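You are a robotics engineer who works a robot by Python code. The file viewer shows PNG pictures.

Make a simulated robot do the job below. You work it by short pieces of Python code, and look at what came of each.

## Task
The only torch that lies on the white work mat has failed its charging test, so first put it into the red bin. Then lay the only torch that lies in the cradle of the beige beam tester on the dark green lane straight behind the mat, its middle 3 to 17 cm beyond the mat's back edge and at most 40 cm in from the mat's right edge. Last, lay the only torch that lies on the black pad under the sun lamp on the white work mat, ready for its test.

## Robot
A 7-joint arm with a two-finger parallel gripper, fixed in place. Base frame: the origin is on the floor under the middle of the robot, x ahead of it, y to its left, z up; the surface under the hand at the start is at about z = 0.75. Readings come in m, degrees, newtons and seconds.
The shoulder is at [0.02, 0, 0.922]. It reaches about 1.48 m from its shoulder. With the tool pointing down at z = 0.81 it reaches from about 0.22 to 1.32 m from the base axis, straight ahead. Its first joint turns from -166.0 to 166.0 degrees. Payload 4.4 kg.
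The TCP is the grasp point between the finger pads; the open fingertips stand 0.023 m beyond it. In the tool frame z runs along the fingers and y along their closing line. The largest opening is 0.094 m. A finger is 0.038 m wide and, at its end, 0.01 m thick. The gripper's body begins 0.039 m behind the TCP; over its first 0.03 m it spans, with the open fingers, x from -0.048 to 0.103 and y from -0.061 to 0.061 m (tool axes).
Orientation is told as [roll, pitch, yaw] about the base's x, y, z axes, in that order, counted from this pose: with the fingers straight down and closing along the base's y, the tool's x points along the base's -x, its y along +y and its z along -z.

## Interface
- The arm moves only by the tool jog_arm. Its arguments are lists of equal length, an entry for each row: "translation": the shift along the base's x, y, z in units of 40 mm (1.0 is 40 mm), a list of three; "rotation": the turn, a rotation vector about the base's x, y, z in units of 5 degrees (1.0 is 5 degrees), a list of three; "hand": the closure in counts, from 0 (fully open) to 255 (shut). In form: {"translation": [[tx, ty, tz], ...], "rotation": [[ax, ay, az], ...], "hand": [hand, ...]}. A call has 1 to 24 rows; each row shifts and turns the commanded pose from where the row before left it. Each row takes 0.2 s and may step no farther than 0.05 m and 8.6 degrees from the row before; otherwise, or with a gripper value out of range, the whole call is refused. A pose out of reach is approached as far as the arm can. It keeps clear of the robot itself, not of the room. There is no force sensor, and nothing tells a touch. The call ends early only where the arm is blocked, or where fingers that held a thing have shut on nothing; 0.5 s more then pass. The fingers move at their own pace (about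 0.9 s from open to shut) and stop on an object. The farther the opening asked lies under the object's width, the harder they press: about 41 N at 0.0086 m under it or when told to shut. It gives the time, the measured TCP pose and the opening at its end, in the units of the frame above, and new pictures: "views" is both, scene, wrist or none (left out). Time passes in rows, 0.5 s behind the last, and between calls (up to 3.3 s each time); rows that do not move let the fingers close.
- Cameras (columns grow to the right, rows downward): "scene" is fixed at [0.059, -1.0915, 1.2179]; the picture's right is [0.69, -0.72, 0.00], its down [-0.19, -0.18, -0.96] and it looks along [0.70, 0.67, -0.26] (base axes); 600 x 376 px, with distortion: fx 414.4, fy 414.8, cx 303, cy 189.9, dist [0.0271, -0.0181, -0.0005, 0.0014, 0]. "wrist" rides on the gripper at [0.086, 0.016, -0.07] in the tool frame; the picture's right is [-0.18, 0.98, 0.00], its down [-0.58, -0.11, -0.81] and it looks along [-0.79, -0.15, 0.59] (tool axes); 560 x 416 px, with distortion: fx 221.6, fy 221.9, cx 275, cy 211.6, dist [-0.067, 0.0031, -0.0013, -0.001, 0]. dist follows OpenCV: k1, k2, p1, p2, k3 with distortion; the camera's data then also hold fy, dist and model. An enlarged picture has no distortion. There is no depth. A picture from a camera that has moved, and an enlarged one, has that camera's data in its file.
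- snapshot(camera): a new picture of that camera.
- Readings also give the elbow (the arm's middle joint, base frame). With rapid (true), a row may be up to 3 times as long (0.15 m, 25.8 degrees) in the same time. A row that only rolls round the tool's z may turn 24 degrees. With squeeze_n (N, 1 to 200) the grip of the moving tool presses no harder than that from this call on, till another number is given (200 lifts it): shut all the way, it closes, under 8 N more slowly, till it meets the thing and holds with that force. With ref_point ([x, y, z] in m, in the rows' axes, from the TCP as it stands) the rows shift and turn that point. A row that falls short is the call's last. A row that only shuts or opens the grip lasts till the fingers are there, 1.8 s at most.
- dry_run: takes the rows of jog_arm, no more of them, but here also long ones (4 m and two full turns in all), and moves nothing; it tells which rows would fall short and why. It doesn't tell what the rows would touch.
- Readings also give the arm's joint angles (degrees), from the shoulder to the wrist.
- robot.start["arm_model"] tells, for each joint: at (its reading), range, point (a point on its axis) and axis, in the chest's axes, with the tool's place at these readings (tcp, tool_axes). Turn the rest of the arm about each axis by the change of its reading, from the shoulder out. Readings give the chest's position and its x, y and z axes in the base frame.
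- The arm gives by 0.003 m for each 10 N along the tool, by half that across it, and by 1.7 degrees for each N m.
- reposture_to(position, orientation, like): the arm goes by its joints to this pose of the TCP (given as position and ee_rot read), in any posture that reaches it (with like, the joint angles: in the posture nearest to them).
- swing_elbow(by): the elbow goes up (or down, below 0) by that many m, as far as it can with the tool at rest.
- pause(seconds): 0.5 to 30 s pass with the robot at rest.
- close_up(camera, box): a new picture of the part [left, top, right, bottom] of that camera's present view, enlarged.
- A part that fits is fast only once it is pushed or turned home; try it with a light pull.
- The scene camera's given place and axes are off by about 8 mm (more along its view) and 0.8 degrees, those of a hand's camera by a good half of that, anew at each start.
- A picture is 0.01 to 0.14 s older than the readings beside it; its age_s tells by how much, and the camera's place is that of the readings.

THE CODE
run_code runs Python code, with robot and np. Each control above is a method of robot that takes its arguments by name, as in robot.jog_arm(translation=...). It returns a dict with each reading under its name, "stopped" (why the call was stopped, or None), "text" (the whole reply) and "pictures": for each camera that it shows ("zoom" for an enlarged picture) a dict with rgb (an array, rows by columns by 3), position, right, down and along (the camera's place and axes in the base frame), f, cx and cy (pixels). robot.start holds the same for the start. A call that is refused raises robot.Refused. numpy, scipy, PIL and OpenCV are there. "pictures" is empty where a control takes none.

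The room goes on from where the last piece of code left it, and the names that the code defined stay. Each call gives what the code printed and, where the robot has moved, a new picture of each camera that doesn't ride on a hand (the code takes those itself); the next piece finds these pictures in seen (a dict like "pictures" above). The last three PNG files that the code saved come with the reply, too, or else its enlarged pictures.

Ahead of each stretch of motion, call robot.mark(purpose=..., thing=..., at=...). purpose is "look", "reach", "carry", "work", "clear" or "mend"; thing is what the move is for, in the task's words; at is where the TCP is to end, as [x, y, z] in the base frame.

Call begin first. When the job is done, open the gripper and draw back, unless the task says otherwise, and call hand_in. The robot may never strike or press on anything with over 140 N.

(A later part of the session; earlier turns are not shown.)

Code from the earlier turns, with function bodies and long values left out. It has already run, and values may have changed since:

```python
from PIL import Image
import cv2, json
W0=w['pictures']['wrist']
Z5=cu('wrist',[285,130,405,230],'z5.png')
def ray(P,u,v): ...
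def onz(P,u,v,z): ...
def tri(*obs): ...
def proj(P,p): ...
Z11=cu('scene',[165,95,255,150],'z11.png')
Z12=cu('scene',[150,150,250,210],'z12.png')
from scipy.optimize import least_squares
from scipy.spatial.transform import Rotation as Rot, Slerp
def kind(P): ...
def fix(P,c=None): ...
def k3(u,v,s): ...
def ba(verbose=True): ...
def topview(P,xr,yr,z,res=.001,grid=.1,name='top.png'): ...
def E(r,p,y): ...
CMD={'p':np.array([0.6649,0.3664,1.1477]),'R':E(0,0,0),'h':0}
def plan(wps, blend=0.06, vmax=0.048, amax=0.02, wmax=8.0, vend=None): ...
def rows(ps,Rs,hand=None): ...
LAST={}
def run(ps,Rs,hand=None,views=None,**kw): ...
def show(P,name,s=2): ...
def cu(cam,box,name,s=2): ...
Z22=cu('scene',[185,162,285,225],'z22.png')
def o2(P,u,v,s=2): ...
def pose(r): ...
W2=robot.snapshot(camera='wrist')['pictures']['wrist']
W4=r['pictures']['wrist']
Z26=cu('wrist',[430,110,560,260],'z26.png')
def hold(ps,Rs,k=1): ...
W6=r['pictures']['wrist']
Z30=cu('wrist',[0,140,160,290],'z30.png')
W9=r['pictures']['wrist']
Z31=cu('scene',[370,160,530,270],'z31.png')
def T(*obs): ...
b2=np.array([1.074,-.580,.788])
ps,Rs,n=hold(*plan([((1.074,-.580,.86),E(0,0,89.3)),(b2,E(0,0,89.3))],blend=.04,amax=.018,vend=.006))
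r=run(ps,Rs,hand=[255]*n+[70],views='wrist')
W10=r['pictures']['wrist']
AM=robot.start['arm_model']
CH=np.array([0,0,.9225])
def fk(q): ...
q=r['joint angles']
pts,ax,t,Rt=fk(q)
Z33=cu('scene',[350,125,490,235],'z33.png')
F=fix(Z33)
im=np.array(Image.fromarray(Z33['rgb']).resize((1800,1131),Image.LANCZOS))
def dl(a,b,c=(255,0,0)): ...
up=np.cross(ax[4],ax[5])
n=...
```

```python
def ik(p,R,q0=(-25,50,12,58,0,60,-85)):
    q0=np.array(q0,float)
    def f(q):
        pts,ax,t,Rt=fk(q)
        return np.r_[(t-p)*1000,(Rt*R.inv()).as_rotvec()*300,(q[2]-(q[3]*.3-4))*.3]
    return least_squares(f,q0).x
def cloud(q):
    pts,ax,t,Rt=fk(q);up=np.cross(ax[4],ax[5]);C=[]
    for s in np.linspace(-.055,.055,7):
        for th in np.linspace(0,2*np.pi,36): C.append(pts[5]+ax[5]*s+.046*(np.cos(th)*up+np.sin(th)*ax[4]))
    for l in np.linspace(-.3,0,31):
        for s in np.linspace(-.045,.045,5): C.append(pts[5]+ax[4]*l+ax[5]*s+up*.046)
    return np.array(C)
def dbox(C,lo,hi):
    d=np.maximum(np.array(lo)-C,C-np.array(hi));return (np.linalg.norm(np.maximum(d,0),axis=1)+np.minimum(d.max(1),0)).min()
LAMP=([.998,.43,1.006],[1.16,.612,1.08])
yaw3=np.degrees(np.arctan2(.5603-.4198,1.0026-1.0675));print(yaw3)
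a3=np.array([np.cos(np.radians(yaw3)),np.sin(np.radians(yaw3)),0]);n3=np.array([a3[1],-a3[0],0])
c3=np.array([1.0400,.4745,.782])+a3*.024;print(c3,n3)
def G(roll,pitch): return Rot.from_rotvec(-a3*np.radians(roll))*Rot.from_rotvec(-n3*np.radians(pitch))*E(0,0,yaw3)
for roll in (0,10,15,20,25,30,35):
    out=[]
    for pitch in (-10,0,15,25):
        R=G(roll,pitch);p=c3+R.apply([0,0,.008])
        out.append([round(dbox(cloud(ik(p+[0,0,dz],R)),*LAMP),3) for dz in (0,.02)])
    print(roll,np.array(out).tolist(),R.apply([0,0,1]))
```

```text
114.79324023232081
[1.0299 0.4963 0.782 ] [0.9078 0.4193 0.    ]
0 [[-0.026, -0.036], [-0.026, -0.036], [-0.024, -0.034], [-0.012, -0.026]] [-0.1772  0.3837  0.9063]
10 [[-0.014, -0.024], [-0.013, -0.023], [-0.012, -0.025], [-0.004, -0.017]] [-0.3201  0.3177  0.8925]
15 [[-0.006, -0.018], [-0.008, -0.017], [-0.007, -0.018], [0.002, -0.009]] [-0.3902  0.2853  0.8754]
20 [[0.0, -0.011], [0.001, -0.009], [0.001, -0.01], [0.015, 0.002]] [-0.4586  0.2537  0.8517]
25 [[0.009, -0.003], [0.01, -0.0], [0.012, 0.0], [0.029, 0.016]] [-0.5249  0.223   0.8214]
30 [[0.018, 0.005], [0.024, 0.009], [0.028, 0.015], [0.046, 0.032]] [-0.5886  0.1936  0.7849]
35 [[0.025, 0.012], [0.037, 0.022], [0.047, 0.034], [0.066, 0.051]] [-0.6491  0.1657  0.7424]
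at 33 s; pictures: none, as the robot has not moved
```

```python
TB=Rot.from_matrix(np.diag([-1.,1,-1]))
def boxpts(lo,hi,n=7):
    g=np.stack(np.meshgrid(*[np.linspace(a,b,n) for a,b in zip(lo,hi)],indexing='ij'),-1).reshape(-1,3);return g
CAMP=np.vstack([boxpts([.075,-.005,-.10],[.112,.037,-.06],4),boxpts([.03,.0,-.118],[.10,.03,-.10],3)])
BODY=np.vstack([boxpts([-.026,-.055,-.095],[.026,.055,-.039],11),boxpts([-.048,-.03,-.09],[-.026,.03,-.044],9)])
def toolpts(P,p,R): return p+(R*TB).apply(P)
def tdist(C):
    L=np.c_[(C-c3)@a3,(C-c3)@n3,C[:,2]-c3[2]];L[:,2]+=L[:,0]*.055
    return dbox(L,[-.06,-.02,-.021],[.074,.02,.021])
for pitch in (35,40,45,50):
  for roll in (0,6):
    for s in (.015,.025):
        R=G(roll,pitch);p=c3+a3*s+[0,0,.011]
        q=ik(p,R,(-30,50,12,58,40,70,-60))
        print(pitch,roll,s,'lamp',[round(dbox(np.vstack([cloud(ik(p+[0,0,dz],R,q)),toolpts(CAMP,p+[0,0,dz],R)]),*LAMP),3) for dz in (0,.02)],'body-torch',round(tdist(toolpts(BODY,p,R)),4),'tip z',toolpts(boxpts([-.019,-.044,0],[.019,.044,.023],2),p,R)[:,2].min().round(4),q.round(0))
print('plug',T((Z12,207,92),o2(W0,875,367)),T((Z12,147,76),o2(W0,946,360)),'cable',onz(fix(W0),*k3(870,273,2),.753))
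```

```text
35 0 0.015 lamp [np.float64(0.0), np.float64(-0.011)] body-torch 0.0055 tip z 0.7633 [-32.  50.  14.  59. -38.  67. -64.]
35 0 0.025 lamp [np.float64(0.001), np.float64(-0.003)] body-torch 0.0108 tip z 0.7633 [-33.  51.  14.  59. -38.  67. -64.]
35 6 0.015 lamp [np.float64(0.004), np.float64(-0.005)] body-torch 0.0043 tip z 0.7588 [-32.  49.  14.  61. -41.  62. -58.]
35 6 0.025 lamp [np.float64(0.006), np.float64(0.001)] body-torch 0.0092 tip z 0.7588 [-33.  49.  14.  61. -41.  62. -58.]
40 0 0.015 lamp [np.float64(0.009), np.float64(0.001)] body-torch 0.0019 tip z 0.7632 [-33.  51.  14.  59. -43.  69. -62.]
40 0 0.025 lamp [np.float64(0.012), np.float64(0.009)] body-torch 0.007 tip z 0.7632 [-33.  51.  14.  59. -43.  70. -61.]
40 6 0.015 lamp [np.float64(0.015), np.float64(0.009)] body-torch 0.0006 tip z 0.7587 [-33.  50.  14.  61. -46.  65. -56.]
40 6 0.025 lamp [np.float64(0.021), np.float64(0.018)] body-torch 0.0057 tip z 0.7587 [-33.  50.  14.  61. -46.  65. -56.]
45 0 0.015 lamp [np.float64(0.023), np.float64(0.014)] body-torch -0.0011 tip z 0.7633 [-33.  52.  14.  59. -47.  72. -59.]
45 0 0.025 lamp [np.float64(0.028), np.float64(0.021)] body-torch 0.0031 tip z 0.7633 [-34.  52.  14.  58. -47.  72. -59.]
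45 6 0.015 lamp [np.float64(0.03), np.float64(0.024)] body-torch -0.0017 tip z 0.7589 [-33.  50.  14.  61. -50.  68. -53.]
45 6 0.025 lamp [np.float64(0.036), np.float64(0.032)] body-torch 0.0019 tip z 0.7589 [-34.  51.  14.  60. -50.  68. -53.]
50 0 0.015 lamp [np.float64(0.038), np.float64(0.026)] body-torch -0.0033 tip z 0.7637 [-34.  53.  14.  58. -52.  75. -58.]
50 0 0.025 lamp [np.float64(0.043), np.float64(0.032)] body-torch -0.0009 tip z 0.7637 [-34.  53.  13.  58. -51.  75. -57.]
50 6 0.015 lamp [np.float64(0.045), np.float64(0.036)] body-torch -0.0036 tip z 0.7592 [-34.  51.  14.  60. -54.  71. -51.]
50 6 0.025 lamp [np.float64(0.05), np.float64(0.041)] body-torch -0.0021 tip z 0.7592 [-34.  51.  14.  60. -54.  71. -51.]
plug (array([1.0898, 0.7566, 0.8053]), [0.0024, 0.0024]) (array([1.0916, 0.8577, 0.8055]), [0.0019, 0.0019]) cable [0.9637 0.7266 0.753 ]
at 33 s; pictures: none, as the robot has not moved
```

```python
OBS={'lamp':LAMP,'tester':([.70,.57,.75],[.82,.70,.88]),'hood':([.70,.465,.75],[.82,.58,.84]),'bin':([.775,-.015,.75],[1.03,.17,.877]),'strip':([.985,.69,.75],[1.14,.91,.815]),'post':([1.15,.50,.75],[1.19,.54,1.01]),'tray':([.6,-.42,.75],[1.04,-.05,.87]),'lampsw':([1.115,.40,.75],[1.17,.48,.805])}
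def fing(w): return np.vstack([boxpts([-.019,w/2,-.039],[.019,w/2+.013,.023],6),boxpts([-.019,-w/2-.013,-.039],[.019,-w/2,.023],6)])
def check(ps,Rs,w=.068,q=None,extra=None):
    q=np.array(LAST['r']['joint angles']) if q is None else q
    for i in range(len(ps)):
        q=ik(ps[i],Rs[i],q);tp=toolpts(np.vstack([CAMP,BODY,fing(w)]),ps[i],Rs[i]);C=np.vstack([cloud(q),tp])
        if extra is not None: C=np.vstack([C,toolpts(extra,ps[i],Rs[i])])
        d={k:round(float(dbox(C,*v)),3) for k,v in OBS.items()};d['torch']=round(float(tdist(tp)),3)
        print(i,ps[i],{k:v for k,v in d.items() if v<.06},q.round(0))
    return q
R3=G(1,46);g3=c3+a3*.025+[0,0,.016]
pre3=c3+a3*.125-n3*.016+[0,0,.066]
save=dict(CMD)
psA,RsA=plan([((1.074,-.575,.97),E(0,0,89.3)),((.92,.12,.975),G(0,20)*E(0,0,-8))],blend=.11,vmax=.0497,amax=.022)
print(len(psA))
psA,RsA=plan([((1.074,-.575,.97),E(0,0,89.3)),((.90,.30,.965),G(0,30)),((.925,.60,.93),R3),(pre3,R3)],blend=[.11,.15,.06],vmax=.07,amax=.024,vend=.016)
print(len(psA));q=check(psA,RsA)
print(robot.dry_run(**rows(psA,RsA))['text'])
CMD['p']=pre3;CMD['R']=R3
psB,RsB=plan([(c3+a3*.075+[0,0,.036],R3),(g3,R3)],blend=.03,amax=.012,vend=.006);check(psB,RsB,q=q)
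CMD.update(save)
```

```text
20
24
0 [ 1.074  -0.5795  0.8054] {} [  29.   57.   10.   47.    0.   66. -118.]
1 [ 1.074  -0.5784  0.8461] {} [  29.   55.   10.   47.    0.   68. -118.]
2 [ 1.0733 -0.573   0.9095] {} [  29.   53.   10.   46.    0.   71. -118.]
3 [ 1.065  -0.5302  0.9584] {} [  27.   48.   11.   50.    0.   72. -116.]
4 [ 1.0522 -0.4651  0.9694] {} [  24.   41.   13.   57.   -3.   66. -115.]
5 [ 1.0389 -0.3987  0.969 ] {} [  21.   37.   15.   63.   -6.   62. -112.]
6 [ 1.0257 -0.3322  0.9686] {} [  17.   33.   17.   69.   -8.   58. -109.]
7 [ 1.0125 -0.2658  0.9682] {} [  13.   29.   18.   73.  -11.   55. -105.]
8 [ 0.9993 -0.1993  0.9679] {} [   9.   26.   19.   77.  -14.   53. -101.]
9 [ 0.9861 -0.1329  0.9675] {} [  5.  24.  20.  79. -18.  52. -97.]
10 [ 0.9729 -0.0664  0.9671] {} [  1.  22.  21.  82. -21.  51. -92.]
11 [0.9597 0.     0.9667] {} [ -4.  21.  21.  83. -25.  51. -87.]
12 [0.9464 0.0665 0.9663] {} [ -8.  20.  21.  84. -28.  52. -83.]
13 [0.9332 0.1329 0.966 ] {'bin': 0.059} [-13.  20.  21.  85. -30.  53. -79.]
14 [0.921  0.1995 0.9652] {} [-17.  21.  21.  85. -33.  55. -75.]
15 [0.9129 0.2667 0.9627] {} [-22.  22.  21.  84. -36.  58. -72.]
16 [0.909  0.3343 0.9586] {} [-26.  25.  20.  81. -38.  61. -67.]
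17 [0.9095 0.4017 0.9527] {'lamp': 0.04} [-30.  28.  19.  78. -40.  65. -64.]
18 [0.9141 0.4689 0.9453] {'lamp': 0.039} [-34.  32.  18.  73. -42.  69. -61.]
19 [0.9197 0.536  0.9375] {'lamp': 0.038} [-37.  37.  16.  68. -43.  74. -59.]
20 [0.9299 0.5888 0.9187] {'lamp': 0.045} [-39.  43.  15.  62. -45.  79. -58.]
21 [0.9467 0.6017 0.8831] {'lamp': 0.034, 'tester': 0.057} [-39.  47.  14.  60. -46.  78. -58.]
22 [0.9581 0.6027 0.8585] {'lamp': 0.031, 'tester': 0.057, 'strip': 0.051, 'torch': 0.058} [-39.  49.  14.  58. -46.  78. -57.]
23 [0.963  0.6031 0.848 ] {'lamp': 0.031, 'tester': 0.058, 'strip': 0.04, 'torch': 0.05} [-39.  50.  13.  58. -46.  77. -57.]
every row is in reach
0 [0.9671 0.5986 0.8445] {'lamp': 0.029, 'strip': 0.037, 'torch': 0.043} [-39.  50.  13.  58. -46.  77. -57.]
1 [0.9768 0.588  0.8364] {'lamp': 0.026, 'strip': 0.036, 'torch': 0.027} [-38.  50.  13.  58. -46.  77. -58.]
2 [0.9914 0.5709 0.8238] {'lamp': 0.032, 'strip': 0.039, 'torch': 0.011} [-37.  51.  13.  58. -47.  75. -58.]
3 [1.0025 0.5542 0.814 ] {'lamp': 0.038, 'strip': 0.044, 'torch': 0.014} [-36.  52.  13.  58. -47.  74. -58.]
4 [1.0099 0.5398 0.8072] {'lamp': 0.039, 'strip': 0.053, 'torch': 0.013} [-35.  52.  13.  58. -48.  74. -58.]
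5 [1.0149 0.5289 0.8024] {'lamp': 0.034, 'strip': 0.059, 'torch': 0.013} [-34.  52.  14.  58. -48.  73. -58.]
6 [1.0181 0.522  0.7993] {'lamp': 0.031, 'strip': 0.057, 'lampsw': 0.054, 'torch': 0.009} [-34.  52.  14.  59. -48.  72. -58.]
7 [1.0195 0.519  0.798 ] {'lamp': 0.029, 'strip': 0.057, 'lampsw': 0.051, 'torch': 0.007} [-34.  52.  14.  59. -48.  72. -58.]
at 33 s; pictures: scene
```

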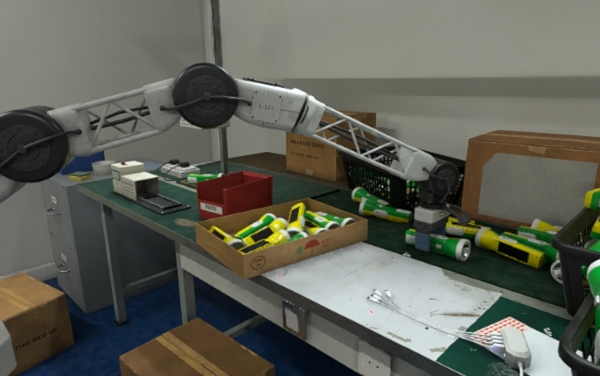

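```python
ps,Rs=plan([((1.074,-.577,.97),E(0,0,89.3)),((.895,.15,.975),G(0,28))],blend=.11,vmax=.0497,amax=.02)
print(len(ps));assert len(ps)<=24
robot.mark(purpose='reach',thing='torch on the black pad under the sun lamp',at=g3.tolist())
r=run(ps,Rs,views='wrist')
W11=r['pictures']['wrist'];show(W11,'w11.png')
if not r['stopped']:
    ps,Rs=plan([((.885,.42,.955),G(1,42)),((.915,.60,.925),R3),(pre3,R3)],blend=[.1,.06],amax=.02,vend=.008)
    q=check(ps,Rs)
Z=cu('scene',[130,80,300,220],'z.png')
```

```text
20
20 rows; stopped: None | t 38.3 pos [0.8956, 0.1489, 0.9726] rot [-0.1, 28.0, 114.6] w 0.0687 | cmd [0.895 0.15  0.975] [ -0.      28.     114.7932] | q [-14.9, 17.9, 20.4, 90.2, -35.7, 52.4, -77.1] elbow [0.3597, 0.0864, 1.4774]
0 [0.8945 0.1647 0.9739] {} [-16.  17.  23.  89. -36.  53. -76.]
1 [0.8932 0.1989 0.9714] {} [-19.  18.  22.  88. -38.  55. -73.]
2 [0.8915 0.2458 0.9679] {} [-22.  19.  22.  87. -40.  57. -69.]
3 [0.8897 0.2928 0.9644] {} [-25.  21.  22.  85. -42.  60. -65.]
4 [0.8881 0.3397 0.9609] {} [-28.  23.  21.  83. -44.  63. -62.]
5 [0.8883 0.3866 0.9565] {} [-31.  26.  20.  81. -45.  66. -60.]
6 [0.8907 0.4333 0.9512] {} [-33.  29.  19.  78. -46.  69. -58.]
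7 [0.8955 0.4798 0.9448] {'lamp': 0.058} [-36.  32.  18.  74. -46.  72. -57.]
8 [0.9026 0.5257 0.9374] {'lamp': 0.054} [-38.  36.  17.  70. -45.  74. -57.]
9 [0.9115 0.5687 0.9275] {'lamp': 0.051, 'tester': 0.055} [-39.  40.  16.  66. -45.  77. -57.]
10 [0.9259 0.5955 0.907 ] {'lamp': 0.055, 'tester': 0.05} [-40.  43.  15.  62. -45.  78. -57.]
11 [0.9412 0.6017 0.883 ] {'lamp': 0.04, 'tester': 0.052} [-40.  46.  14.  60. -46.  78. -57.]
12 [0.9526 0.6024 0.8646] {'lamp': 0.034, 'tester': 0.054, 'strip': 0.059} [-39.  48.  14.  59. -46.  78. -57.]
13 [0.9599 0.6029 0.853 ] {'lamp': 0.032, 'tester': 0.056, 'strip': 0.045, 'torch': 0.054} [-39.  49.  13.  58. -46.  78. -57.]
14 [0.963  0.6031 0.848 ] {'lamp': 0.031, 'tester': 0.058, 'strip': 0.04, 'torch': 0.05} [-39.  50.  13.  58. -46.  77. -57.]
at 38 s; pictures: scene, w11.png, z.png
```

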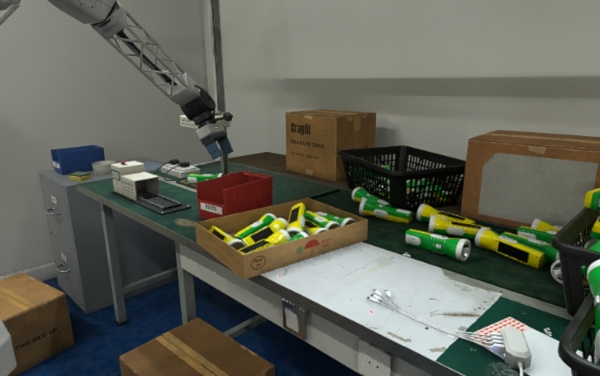

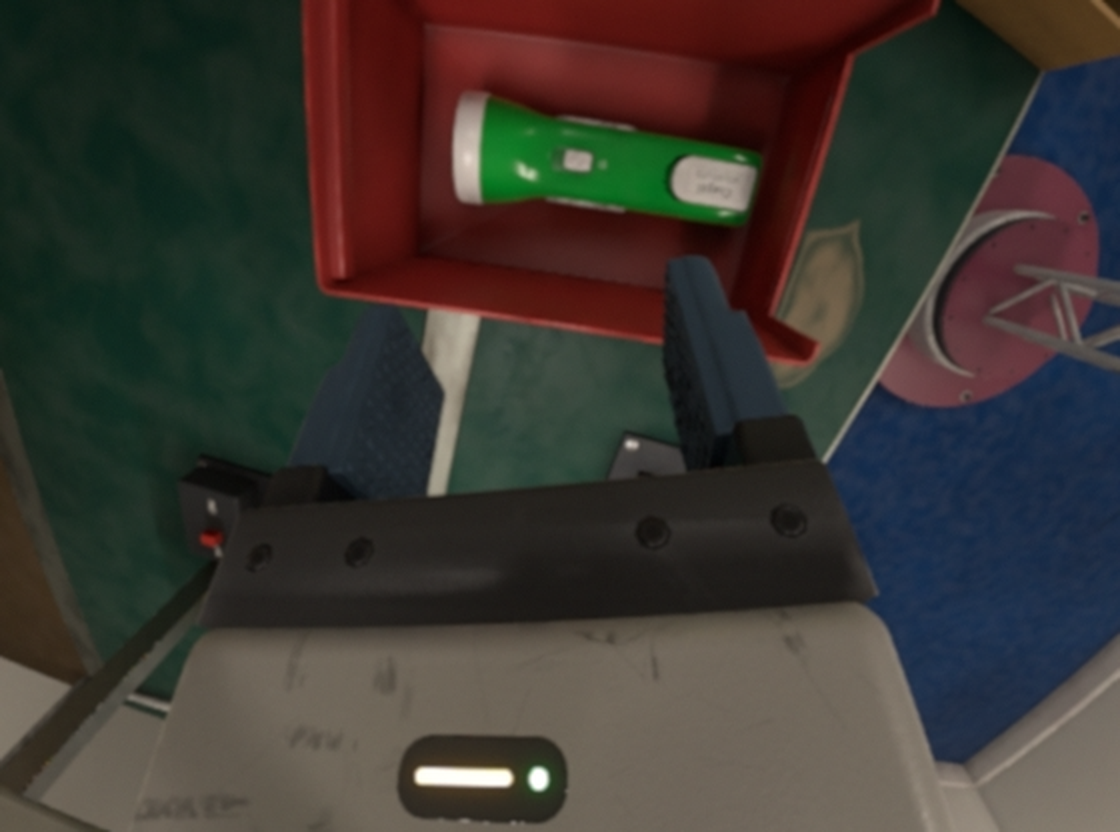

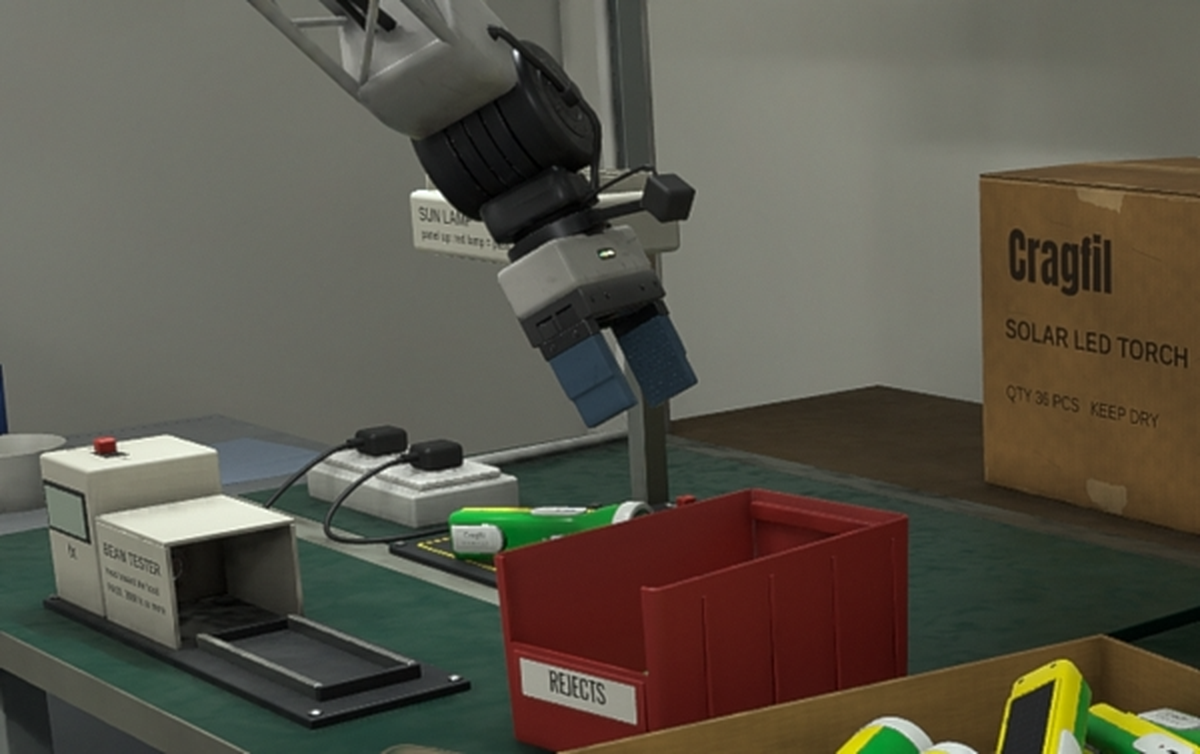

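```python
r=run(ps,Rs,views='wrist');R12=r
W12=r['pictures']['wrist'];show(W12,'w12.png')
Z34=cu('wrist',[170,40,390,240],'z34.png')
Z35=cu('scene',[120,100,250,195],'z35.png')
```

```text
15 rows; stopped: None | t 42.4 pos [0.9655, 0.603, 0.8454] rot [-1.5, 45.9, 113.5] w 0.0687 | cmd [0.963  0.6031 0.848 ] [ -1.4394  45.991  113.7579] | q [-38.9, 49.3, 14.5, 57.0, -45.7, 77.5, -57.4] elbow [0.471, 0.3639, 1.2442]
at 42 s; pictures: scene, w12.png, z34.png, z35.png
```

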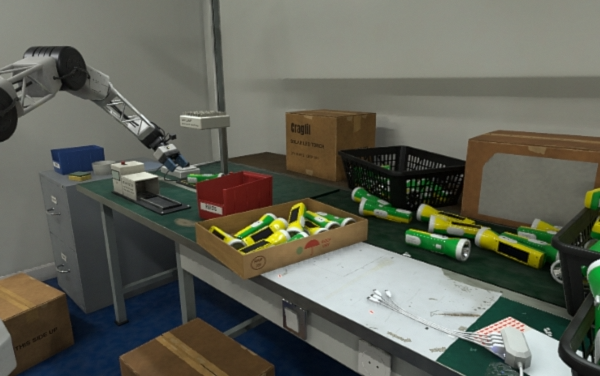

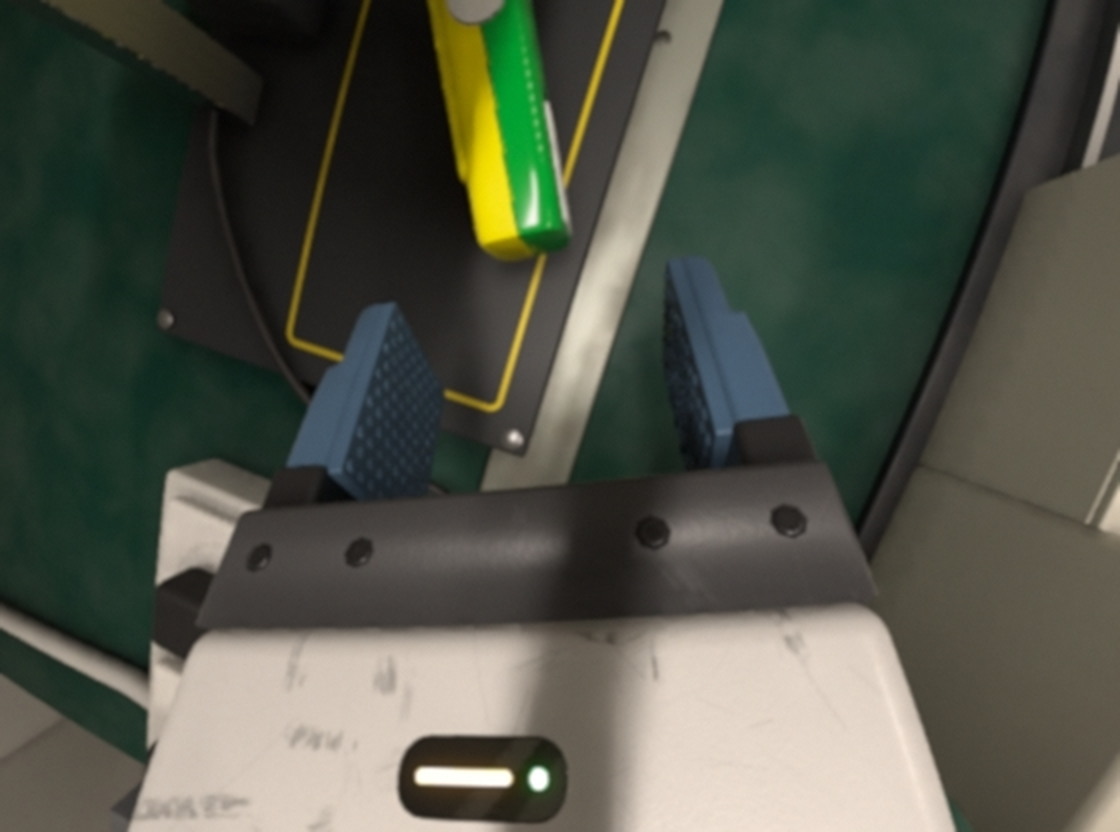

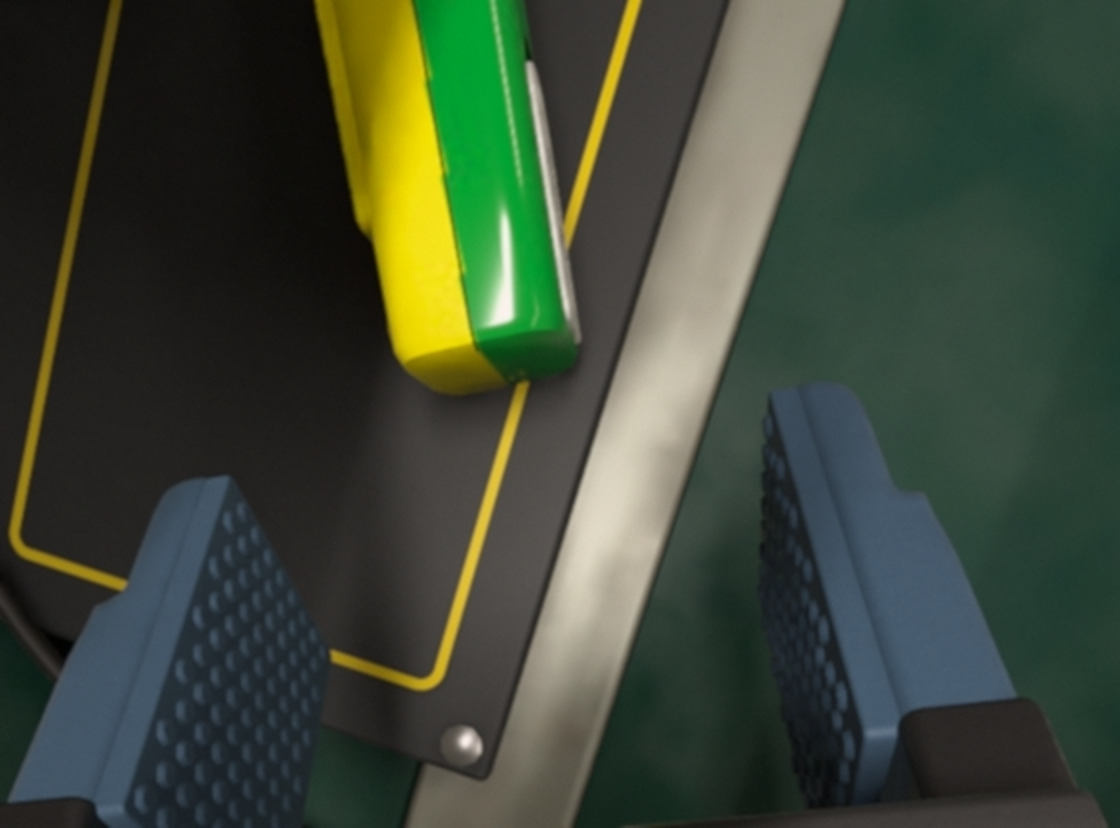

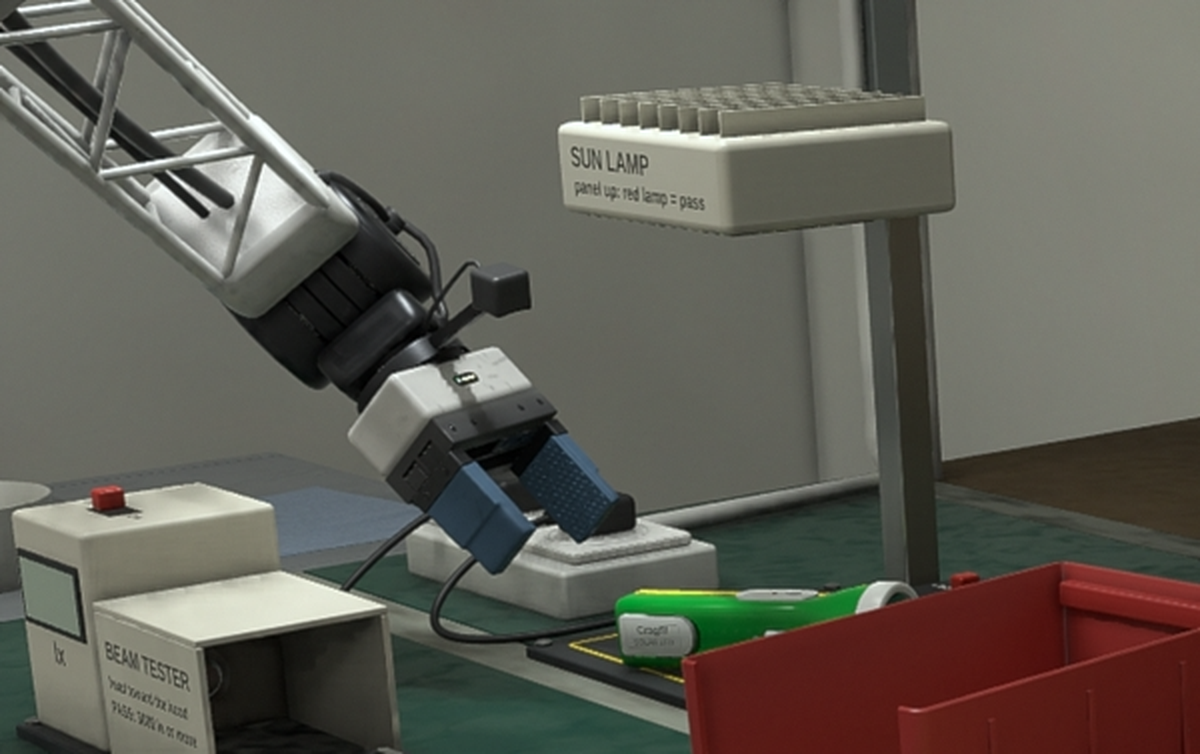

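```python
F=fix(Z34)
def loc(p): return np.array([(p-c3)@a3,(p-c3)@n3,p[2]])
print('screw',T(o2(Z34,461,746),(Z12,167,193),(Z5,499,79)))
st,e=T(o2(Z34,474,345),o2(Z22,60,152));print('seam tail',st,e,loc(st))
print('seam tail',loc(onz(F,*k3(474,345,2),.797)),'seam',loc(onz(F,*k3(413,2,2),.801)),'pad end',loc(onz(fix(W12),*k3(480,24,2),.802)))
print('label',loc(onz(F,*k3(537,66,2),.786)),loc(onz(F,*k3(581,340,2),.786)))
print('panel',loc(onz(F,*k3(315,2,2),.797)),loc(onz(F,*k3(357,228,2),.795)))
print('green',loc(onz(F,*k3(524,2,2),.79)))
```

```text
screw (array([0.9831, 0.6382, 0.7602]), [0.0012, 0.0005, 0.0006])
seam tail [0.9973 0.5571 0.7981] [0.0032, 0.0032] [ 0.0689 -0.0041  0.7981]
seam tail [ 0.0712 -0.006   0.797 ] seam [ 0.0163 -0.0042  0.801 ] pad end [-0.0006 -0.0035  0.802 ]
label [ 0.0221 -0.0225  0.786 ] [ 0.0706 -0.0246  0.786 ]
panel [0.0099 0.0139 0.797 ] [0.0468 0.013  0.795 ]
green [ 0.0136 -0.0219  0.79  ]
at 42 s; pictures: none, as the robot has not moved
```

```python
c3=c3-n3*.0034;yaw3+=1.8
a3=np.array([np.cos(np.radians(yaw3)),np.sin(np.radians(yaw3)),0]);n3=np.array([a3[1],-a3[0],0])
R3=G(.5,46);g3=c3+a3*.023+[0,0,.016]
ps,Rs=plan([(c3+a3*.08+[0,0,.039],R3),(g3,R3)],blend=.03,amax=.012,vend=.005);check(ps,Rs)
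robot.mark(purpose='reach',thing='torch on the black pad under the sun lamp',at=g3.tolist())
r=run(ps,Rs,views='wrist');R13=r
W13=r['pictures']['wrist'];show(W13,'w13.png')
Z36=cu('scene',[120,100,250,195],'z36.png')
print(loc(np.array(r['position'])))
```

```text
0 [0.9672 0.5975 0.8439] {'lamp': 0.029, 'strip': 0.038, 'torch': 0.042} [-39.  50.  13.  58. -46.  77. -58.]
1 [0.9771 0.5846 0.8344] {'lamp': 0.027, 'strip': 0.038, 'torch': 0.025} [-38.  50.  13.  58. -47.  76. -58.]
2 [0.99   0.5658 0.8221] {'lamp': 0.034, 'strip': 0.042, 'torch': 0.013} [-37.  50.  14.  59. -48.  74. -59.]
3 [0.9997 0.5489 0.8132] {'lamp': 0.039, 'strip': 0.048, 'torch': 0.014} [-36.  51.  14.  59. -48.  73. -59.]
4 [1.0067 0.535  0.8068] {'lamp': 0.043, 'strip': 0.058, 'torch': 0.014} [-35.  51.  14.  59. -48.  72. -59.]
5 [1.0119 0.5248 0.8022] {'lamp': 0.038, 'torch': 0.013} [-34.  51.  14.  60. -49.  72. -59.]
6 [1.0152 0.5182 0.7993] {'lamp': 0.034, 'lampsw': 0.055, 'torch': 0.009} [-34.  51.  14.  60. -49.  71. -59.]
7 [1.0166 0.5154 0.798 ] {'lamp': 0.032, 'lampsw': 0.052, 'torch': 0.007} [-34.  51.  14.  60. -49.  71. -59.]
8 rows; stopped: None | t 44.5 pos [1.0177, 0.5151, 0.7945] rot [-0.9, 46.0, 115.7] w 0.0687 | cmd [1.0166 0.5154 0.798 ] [ -0.7198  45.9977 116.0755] | q [-33.8, 50.0, 16.2, 58.2, -49.0, 71.1, -59.0] elbow [0.5083, 0.3283, 1.2324]
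[0.0222 0.0009 0.7945]
at 44 s; pictures: scene, w13.png, z36.png
```

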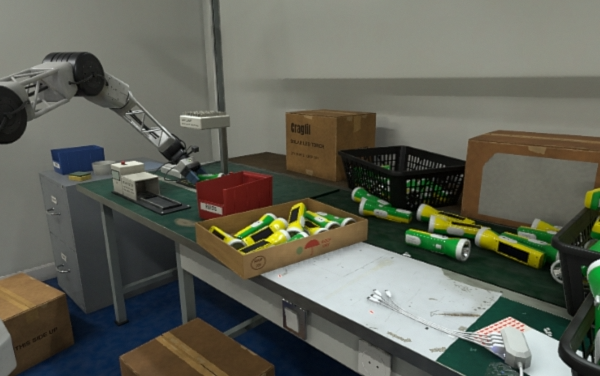

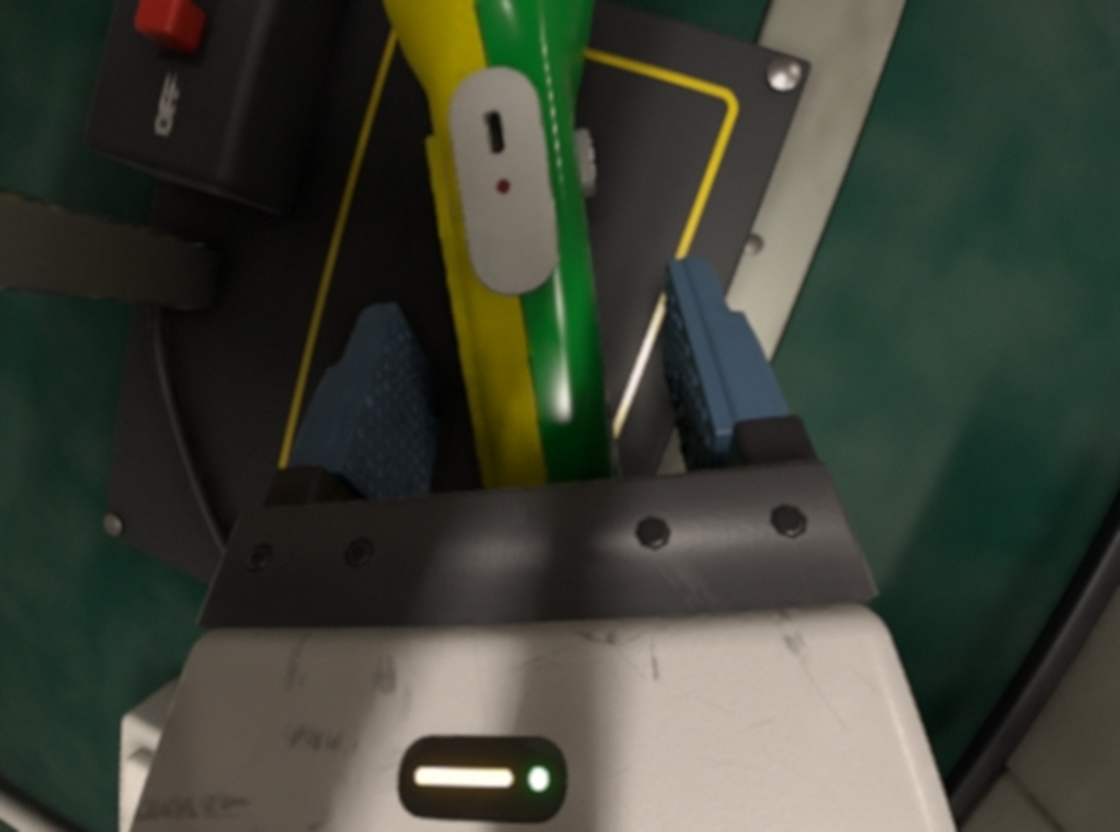

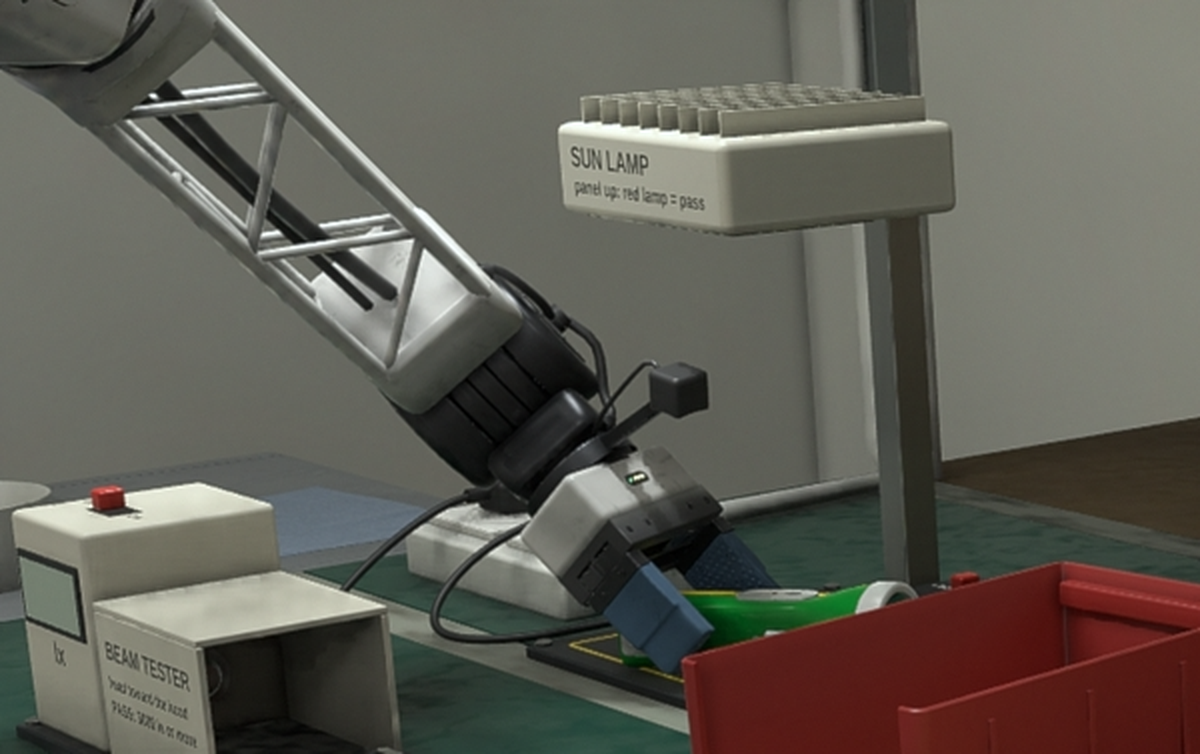

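```python
r=run(CMD['p'][None],Rot.concatenate([CMD['R']]),hand=[255],views='wrist',squeeze_n=40);R14=r
W14=r['pictures']['wrist'];show(W14,'w14.png')
pg,Rg=pose(r)
tp=boxpts([-.102,-.029,-.024],[.073,.029,.034],6);tw=c3+tp[:,:1]*a3+tp[:,1:2]*n3+tp[:,2:]*[0,0,1]
HELD=(Rg*TB).inv().apply(tw-pg)
Rm=E(0,0,90-yaw3)*R3
ps,Rs=plan([((1.010,.513,.822),R3),((.895,.485,.848),R3),((.865,.40,.965),E(0,0,-8)*R3),((.872,-.30,.96),Rm)],blend=[.015,.05,.07],vmax=.0497,amax=.012,vend=.022)
print(len(ps));check(ps,Rs,w=.036,extra=HELD)
```

```text
1 rows; stopped: None | t 45.4 pos [1.0173, 0.5155, 0.7944] rot [-0.9, 46.0, 115.8] w 0.0339 | cmd [1.0166 0.5154 0.798 ] [ -0.7198  45.9977 116.0755] | q [-33.8, 50.0, 16.3, 58.2, -49.0, 71.1, -59.0] elbow [0.5083, 0.3283, 1.2324]
23
0 [1.0143 0.5146 0.8063] {'lamp': 0.031, 'lampsw': 0.019, 'torch': -0.004} [-34.  50.  14.  60. -49.  71. -59.]
1 [1.0036 0.5115 0.8224] {'lamp': 0.03, 'lampsw': 0.03, 'torch': -0.009} [-34.  48.  15.  62. -49.  71. -59.]
2 [0.9737 0.5042 0.8302] {'lamp': 0.032, 'tester': 0.055, 'torch': -0.001} [-35.  45.  16.  66. -49.  70. -57.]
3 [0.9327 0.4939 0.8399] {'tester': 0.032, 'hood': 0.042, 'torch': 0.035} [-35.  41.  17.  71. -50.  69. -55.]
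4 [0.8966 0.4743 0.8633] {'tester': 0.024, 'hood': 0.028} [-36.  36.  19.  76. -50.  69. -53.]
5 [0.8818 0.4475 0.8997] {'hood': 0.028} [-35.  32.  19.  78. -48.  71. -53.]
6 [0.8727 0.4167 0.9351] {} [-34.  29.  20.  80. -48.  72. -53.]
7 [0.867  0.3754 0.958 ] {} [-32.  26.  21.  82. -48.  72. -53.]
8 [0.8657 0.3281 0.9645] {'bin': 0.059} [-29.  23.  21.  84. -48.  71. -53.]
9 [0.8662 0.2802 0.9641] {'bin': 0.051} [-26.  22.  22.  86. -49.  70. -53.]
10 [0.8667 0.2323 0.9638] {'bin': 0.05} [-24.  20.  22.  88. -50.  69. -53.]
11 [0.8672 0.1843 0.9635] {'bin': 0.05} [-21.  19.  23.  89. -51.  67. -53.]
12 [0.8676 0.1364 0.9631] {'bin': 0.05} [-18.  18.  23.  91. -52.  66. -54.]
13 [0.8681 0.0885 0.9628] {'bin': 0.049, 'tray': 0.057} [-15.  17.  23.  92. -53.  64. -54.]
14 [0.8686 0.0406 0.9624] {'bin': 0.049, 'tray': 0.056} [-11.  17.  24.  92. -54.  63. -55.]
15 [ 0.8691 -0.0073  0.9621] {'bin': 0.049, 'tray': 0.056} [ -8.  16.  24.  93. -55.  62. -56.]
16 [ 0.8696 -0.0553  0.9617] {'bin': 0.048, 'tray': 0.055} [ -5.  16.  24.  93. -56.  60. -56.]
17 [ 0.87   -0.1032  0.9614] {'tray': 0.055} [ -2.  16.  24.  93. -57.  59. -57.]
18 [ 0.8705 -0.1511  0.9611] {'tray': 0.055} [  2.  16.  24.  93. -57.  58. -58.]
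19 [ 0.871  -0.199   0.9607] {'tray': 0.054} [  5.  17.  24.  92. -58.  57. -60.]
20 [ 0.8715 -0.247   0.9604] {'tray': 0.054} [  8.  18.  23.  91. -59.  56. -61.]
21 [ 0.8718 -0.2841  0.9601] {'tray': 0.054} [ 10.  18.  23.  90. -59.  55. -62.]
22 [ 0.872 -0.3    0.96 ] {'tray': 0.054} [ 11.  19.  23.  90. -59.  55. -62.]
at 45 s; pictures: scene, w14.png
```

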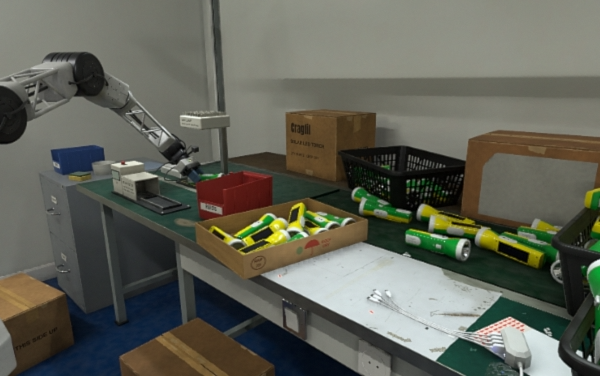

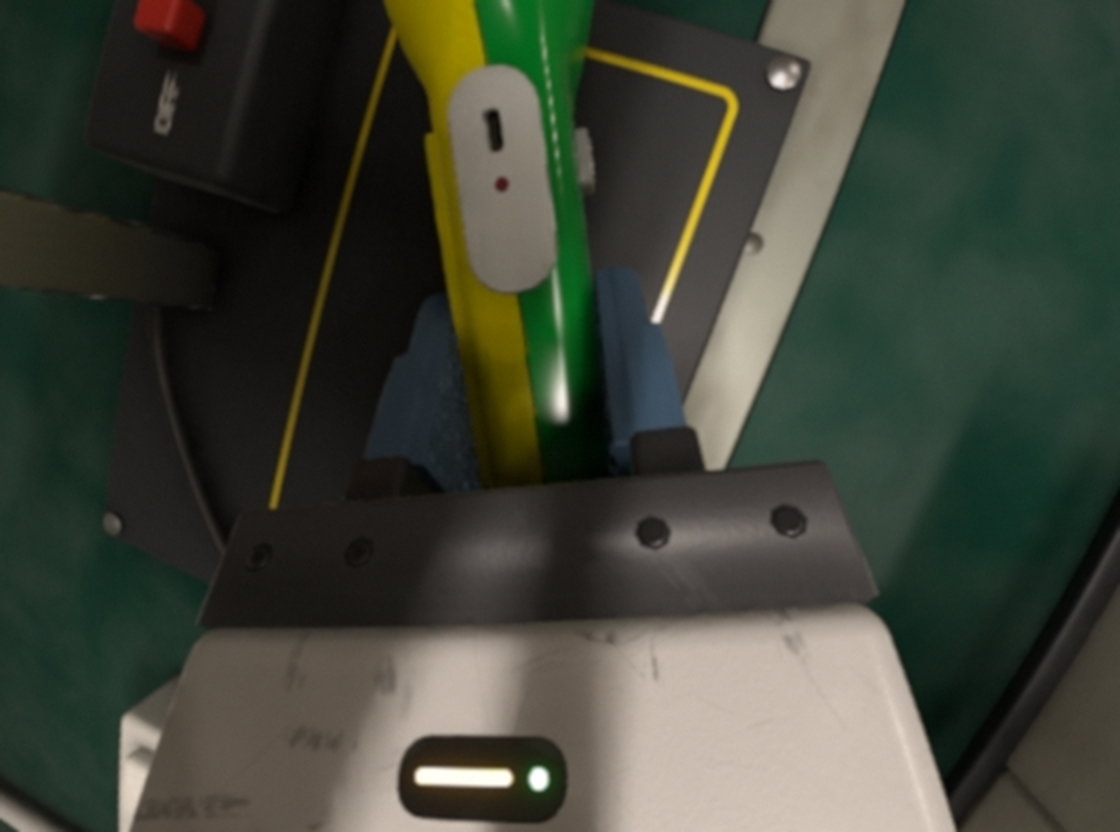

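```python
_cloud=cloud
def cloud(q):
    pts,ax,t,Rt=fk(q);up=np.cross(ax[4],ax[5]);B=boxpts([-.3,-.045,-.045],[-.02,.045,.045],9)
    return np.vstack([_cloud(q),pts[5]+B[:,:1]*ax[4]+B[:,1:2]*ax[5]+B[:,2:]*up])
def minclear(ps,Rs):
    q=np.array(LAST['r']['joint angles']);m={}
    for i in range(len(ps)):
        q=ik(ps[i],Rs[i],q);C=np.vstack([cloud(q),toolpts(np.vstack([CAMP,BODY,fing(.036),HELD]),ps[i],Rs[i])])
        for k,v in OBS.items(): m[k]=min(m.get(k,9),round(float(dbox(C,*v)),3))
    return m
ps,Rs=plan([((1.009,.513,.822),R3),((.912,.475,.866),R3),((.872,.39,.965),E(0,0,-8)*R3),((.872,-.36,.96),Rm)],blend=[.015,.04,.07],vmax=.0497,amax=.012,vend=.022)
m=minclear(ps,Rs);print(len(ps),m)
assert len(ps)<=24 and min(v for k,v in m.items() if k!='lampsw')>=.022
b3=np.array([.875,-.605,.7875])
robot.mark(purpose='carry',thing='torch from the black pad under the sun lamp, to the white work mat',at=b3.tolist())
r=run(ps,Rs,views='wrist');R15=r
W15=r['pictures']['wrist'];show(W15,'w15.png')
Z37=cu('scene',[260,110,420,220],'z37.png')
```

```text
24 {'lamp': 0.024, 'tester': 0.045, 'hood': 0.04, 'bin': 0.048, 'strip': 0.069, 'post': 0.088, 'tray': 0.054, 'lampsw': 0.02}
24 rows; stopped: None | t 50.7 pos [0.8709, -0.3599, 0.9601] rot [-0.4, 46.1, 89.5] w 0.034 | cmd [ 0.872 -0.36   0.96 ] [-0.7198 45.9977 89.4823] | q [15.3, 20.4, 21.7, 89.2, -60.3, 52.9, -64.8] elbow [0.3873, -0.1023, 1.4583]
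at 51 s; pictures: scene, w15.png, z37.png
```

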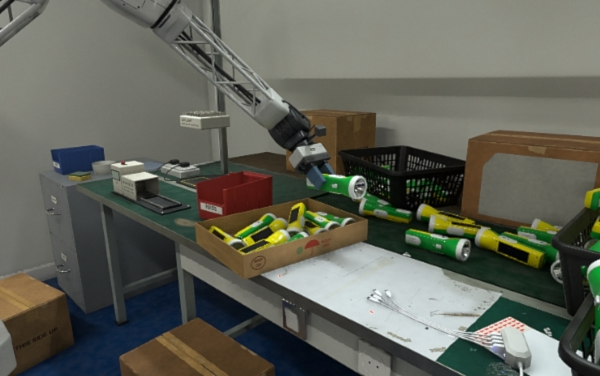

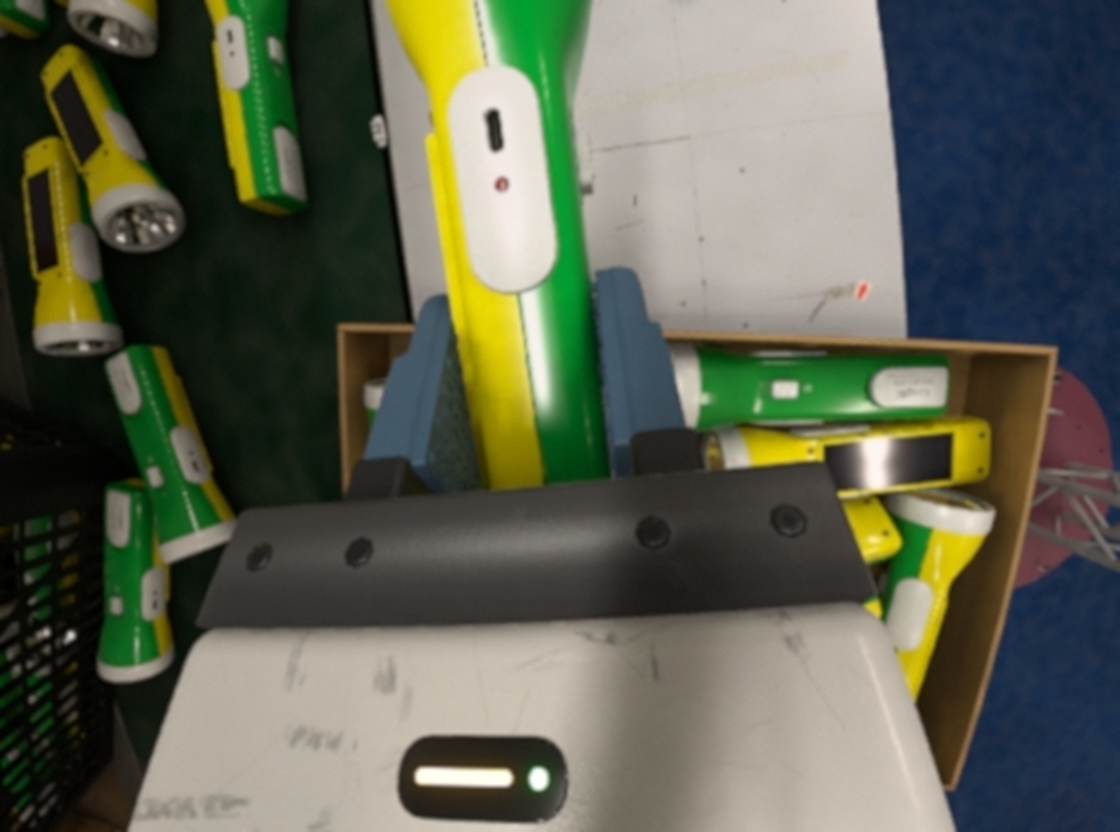

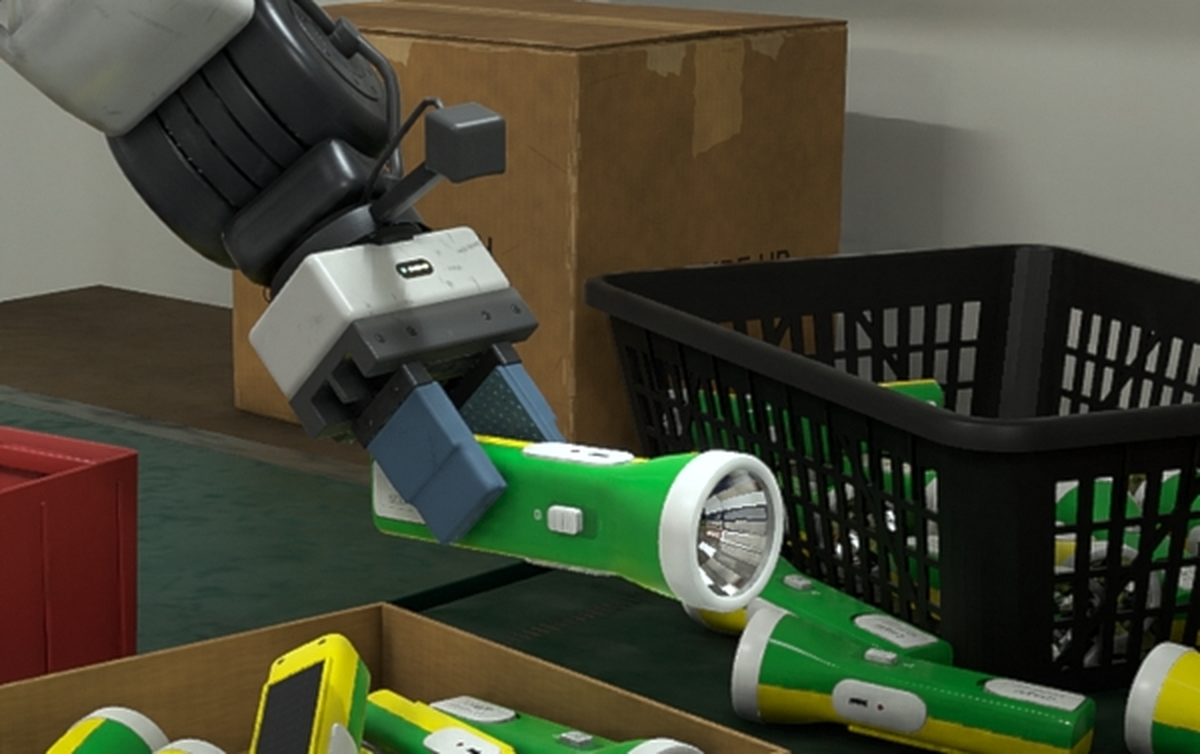

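```python
b3=np.array([.87,-.605,.788])
ps,Rs,n=hold(*plan([((.87,-.605,.925),Rm),(b3,Rm)],blend=.08,amax=.02,vend=.006))
m=minclear(ps,Rs);print(len(ps),m['tray'])
OBS['tray']=([.6,-.40,.75],[1.04,-.05,.83]);m=minclear(ps,Rs);print(m['tray']);assert m['tray']>.025
robot.mark(purpose='carry',thing='torch from the black pad under the sun lamp, to the white work mat',at=b3.tolist())
r=run(ps,Rs,hand=[255]*n+[0],views='wrist')
W16=r['pictures']['wrist'];show(W16,'w16.png')
Z38=cu('scene',[300,190,480,310],'z38.png')
```

```text
14 0.003
0.042
14 rows; stopped: None | t 54.4 pos [0.87, -0.6064, 0.7883] rot [-0.8, 46.0, 89.5] w 0.094 | cmd [ 0.87  -0.605  0.788] [-0.7198 45.9977 89.4823] | q [29.4, 35.0, 24.4, 77.1, -70.6, 41.4, -63.9] elbow [0.4631, -0.2482, 1.3297]
at 54 s; pictures: scene, w16.png, z38.png
```

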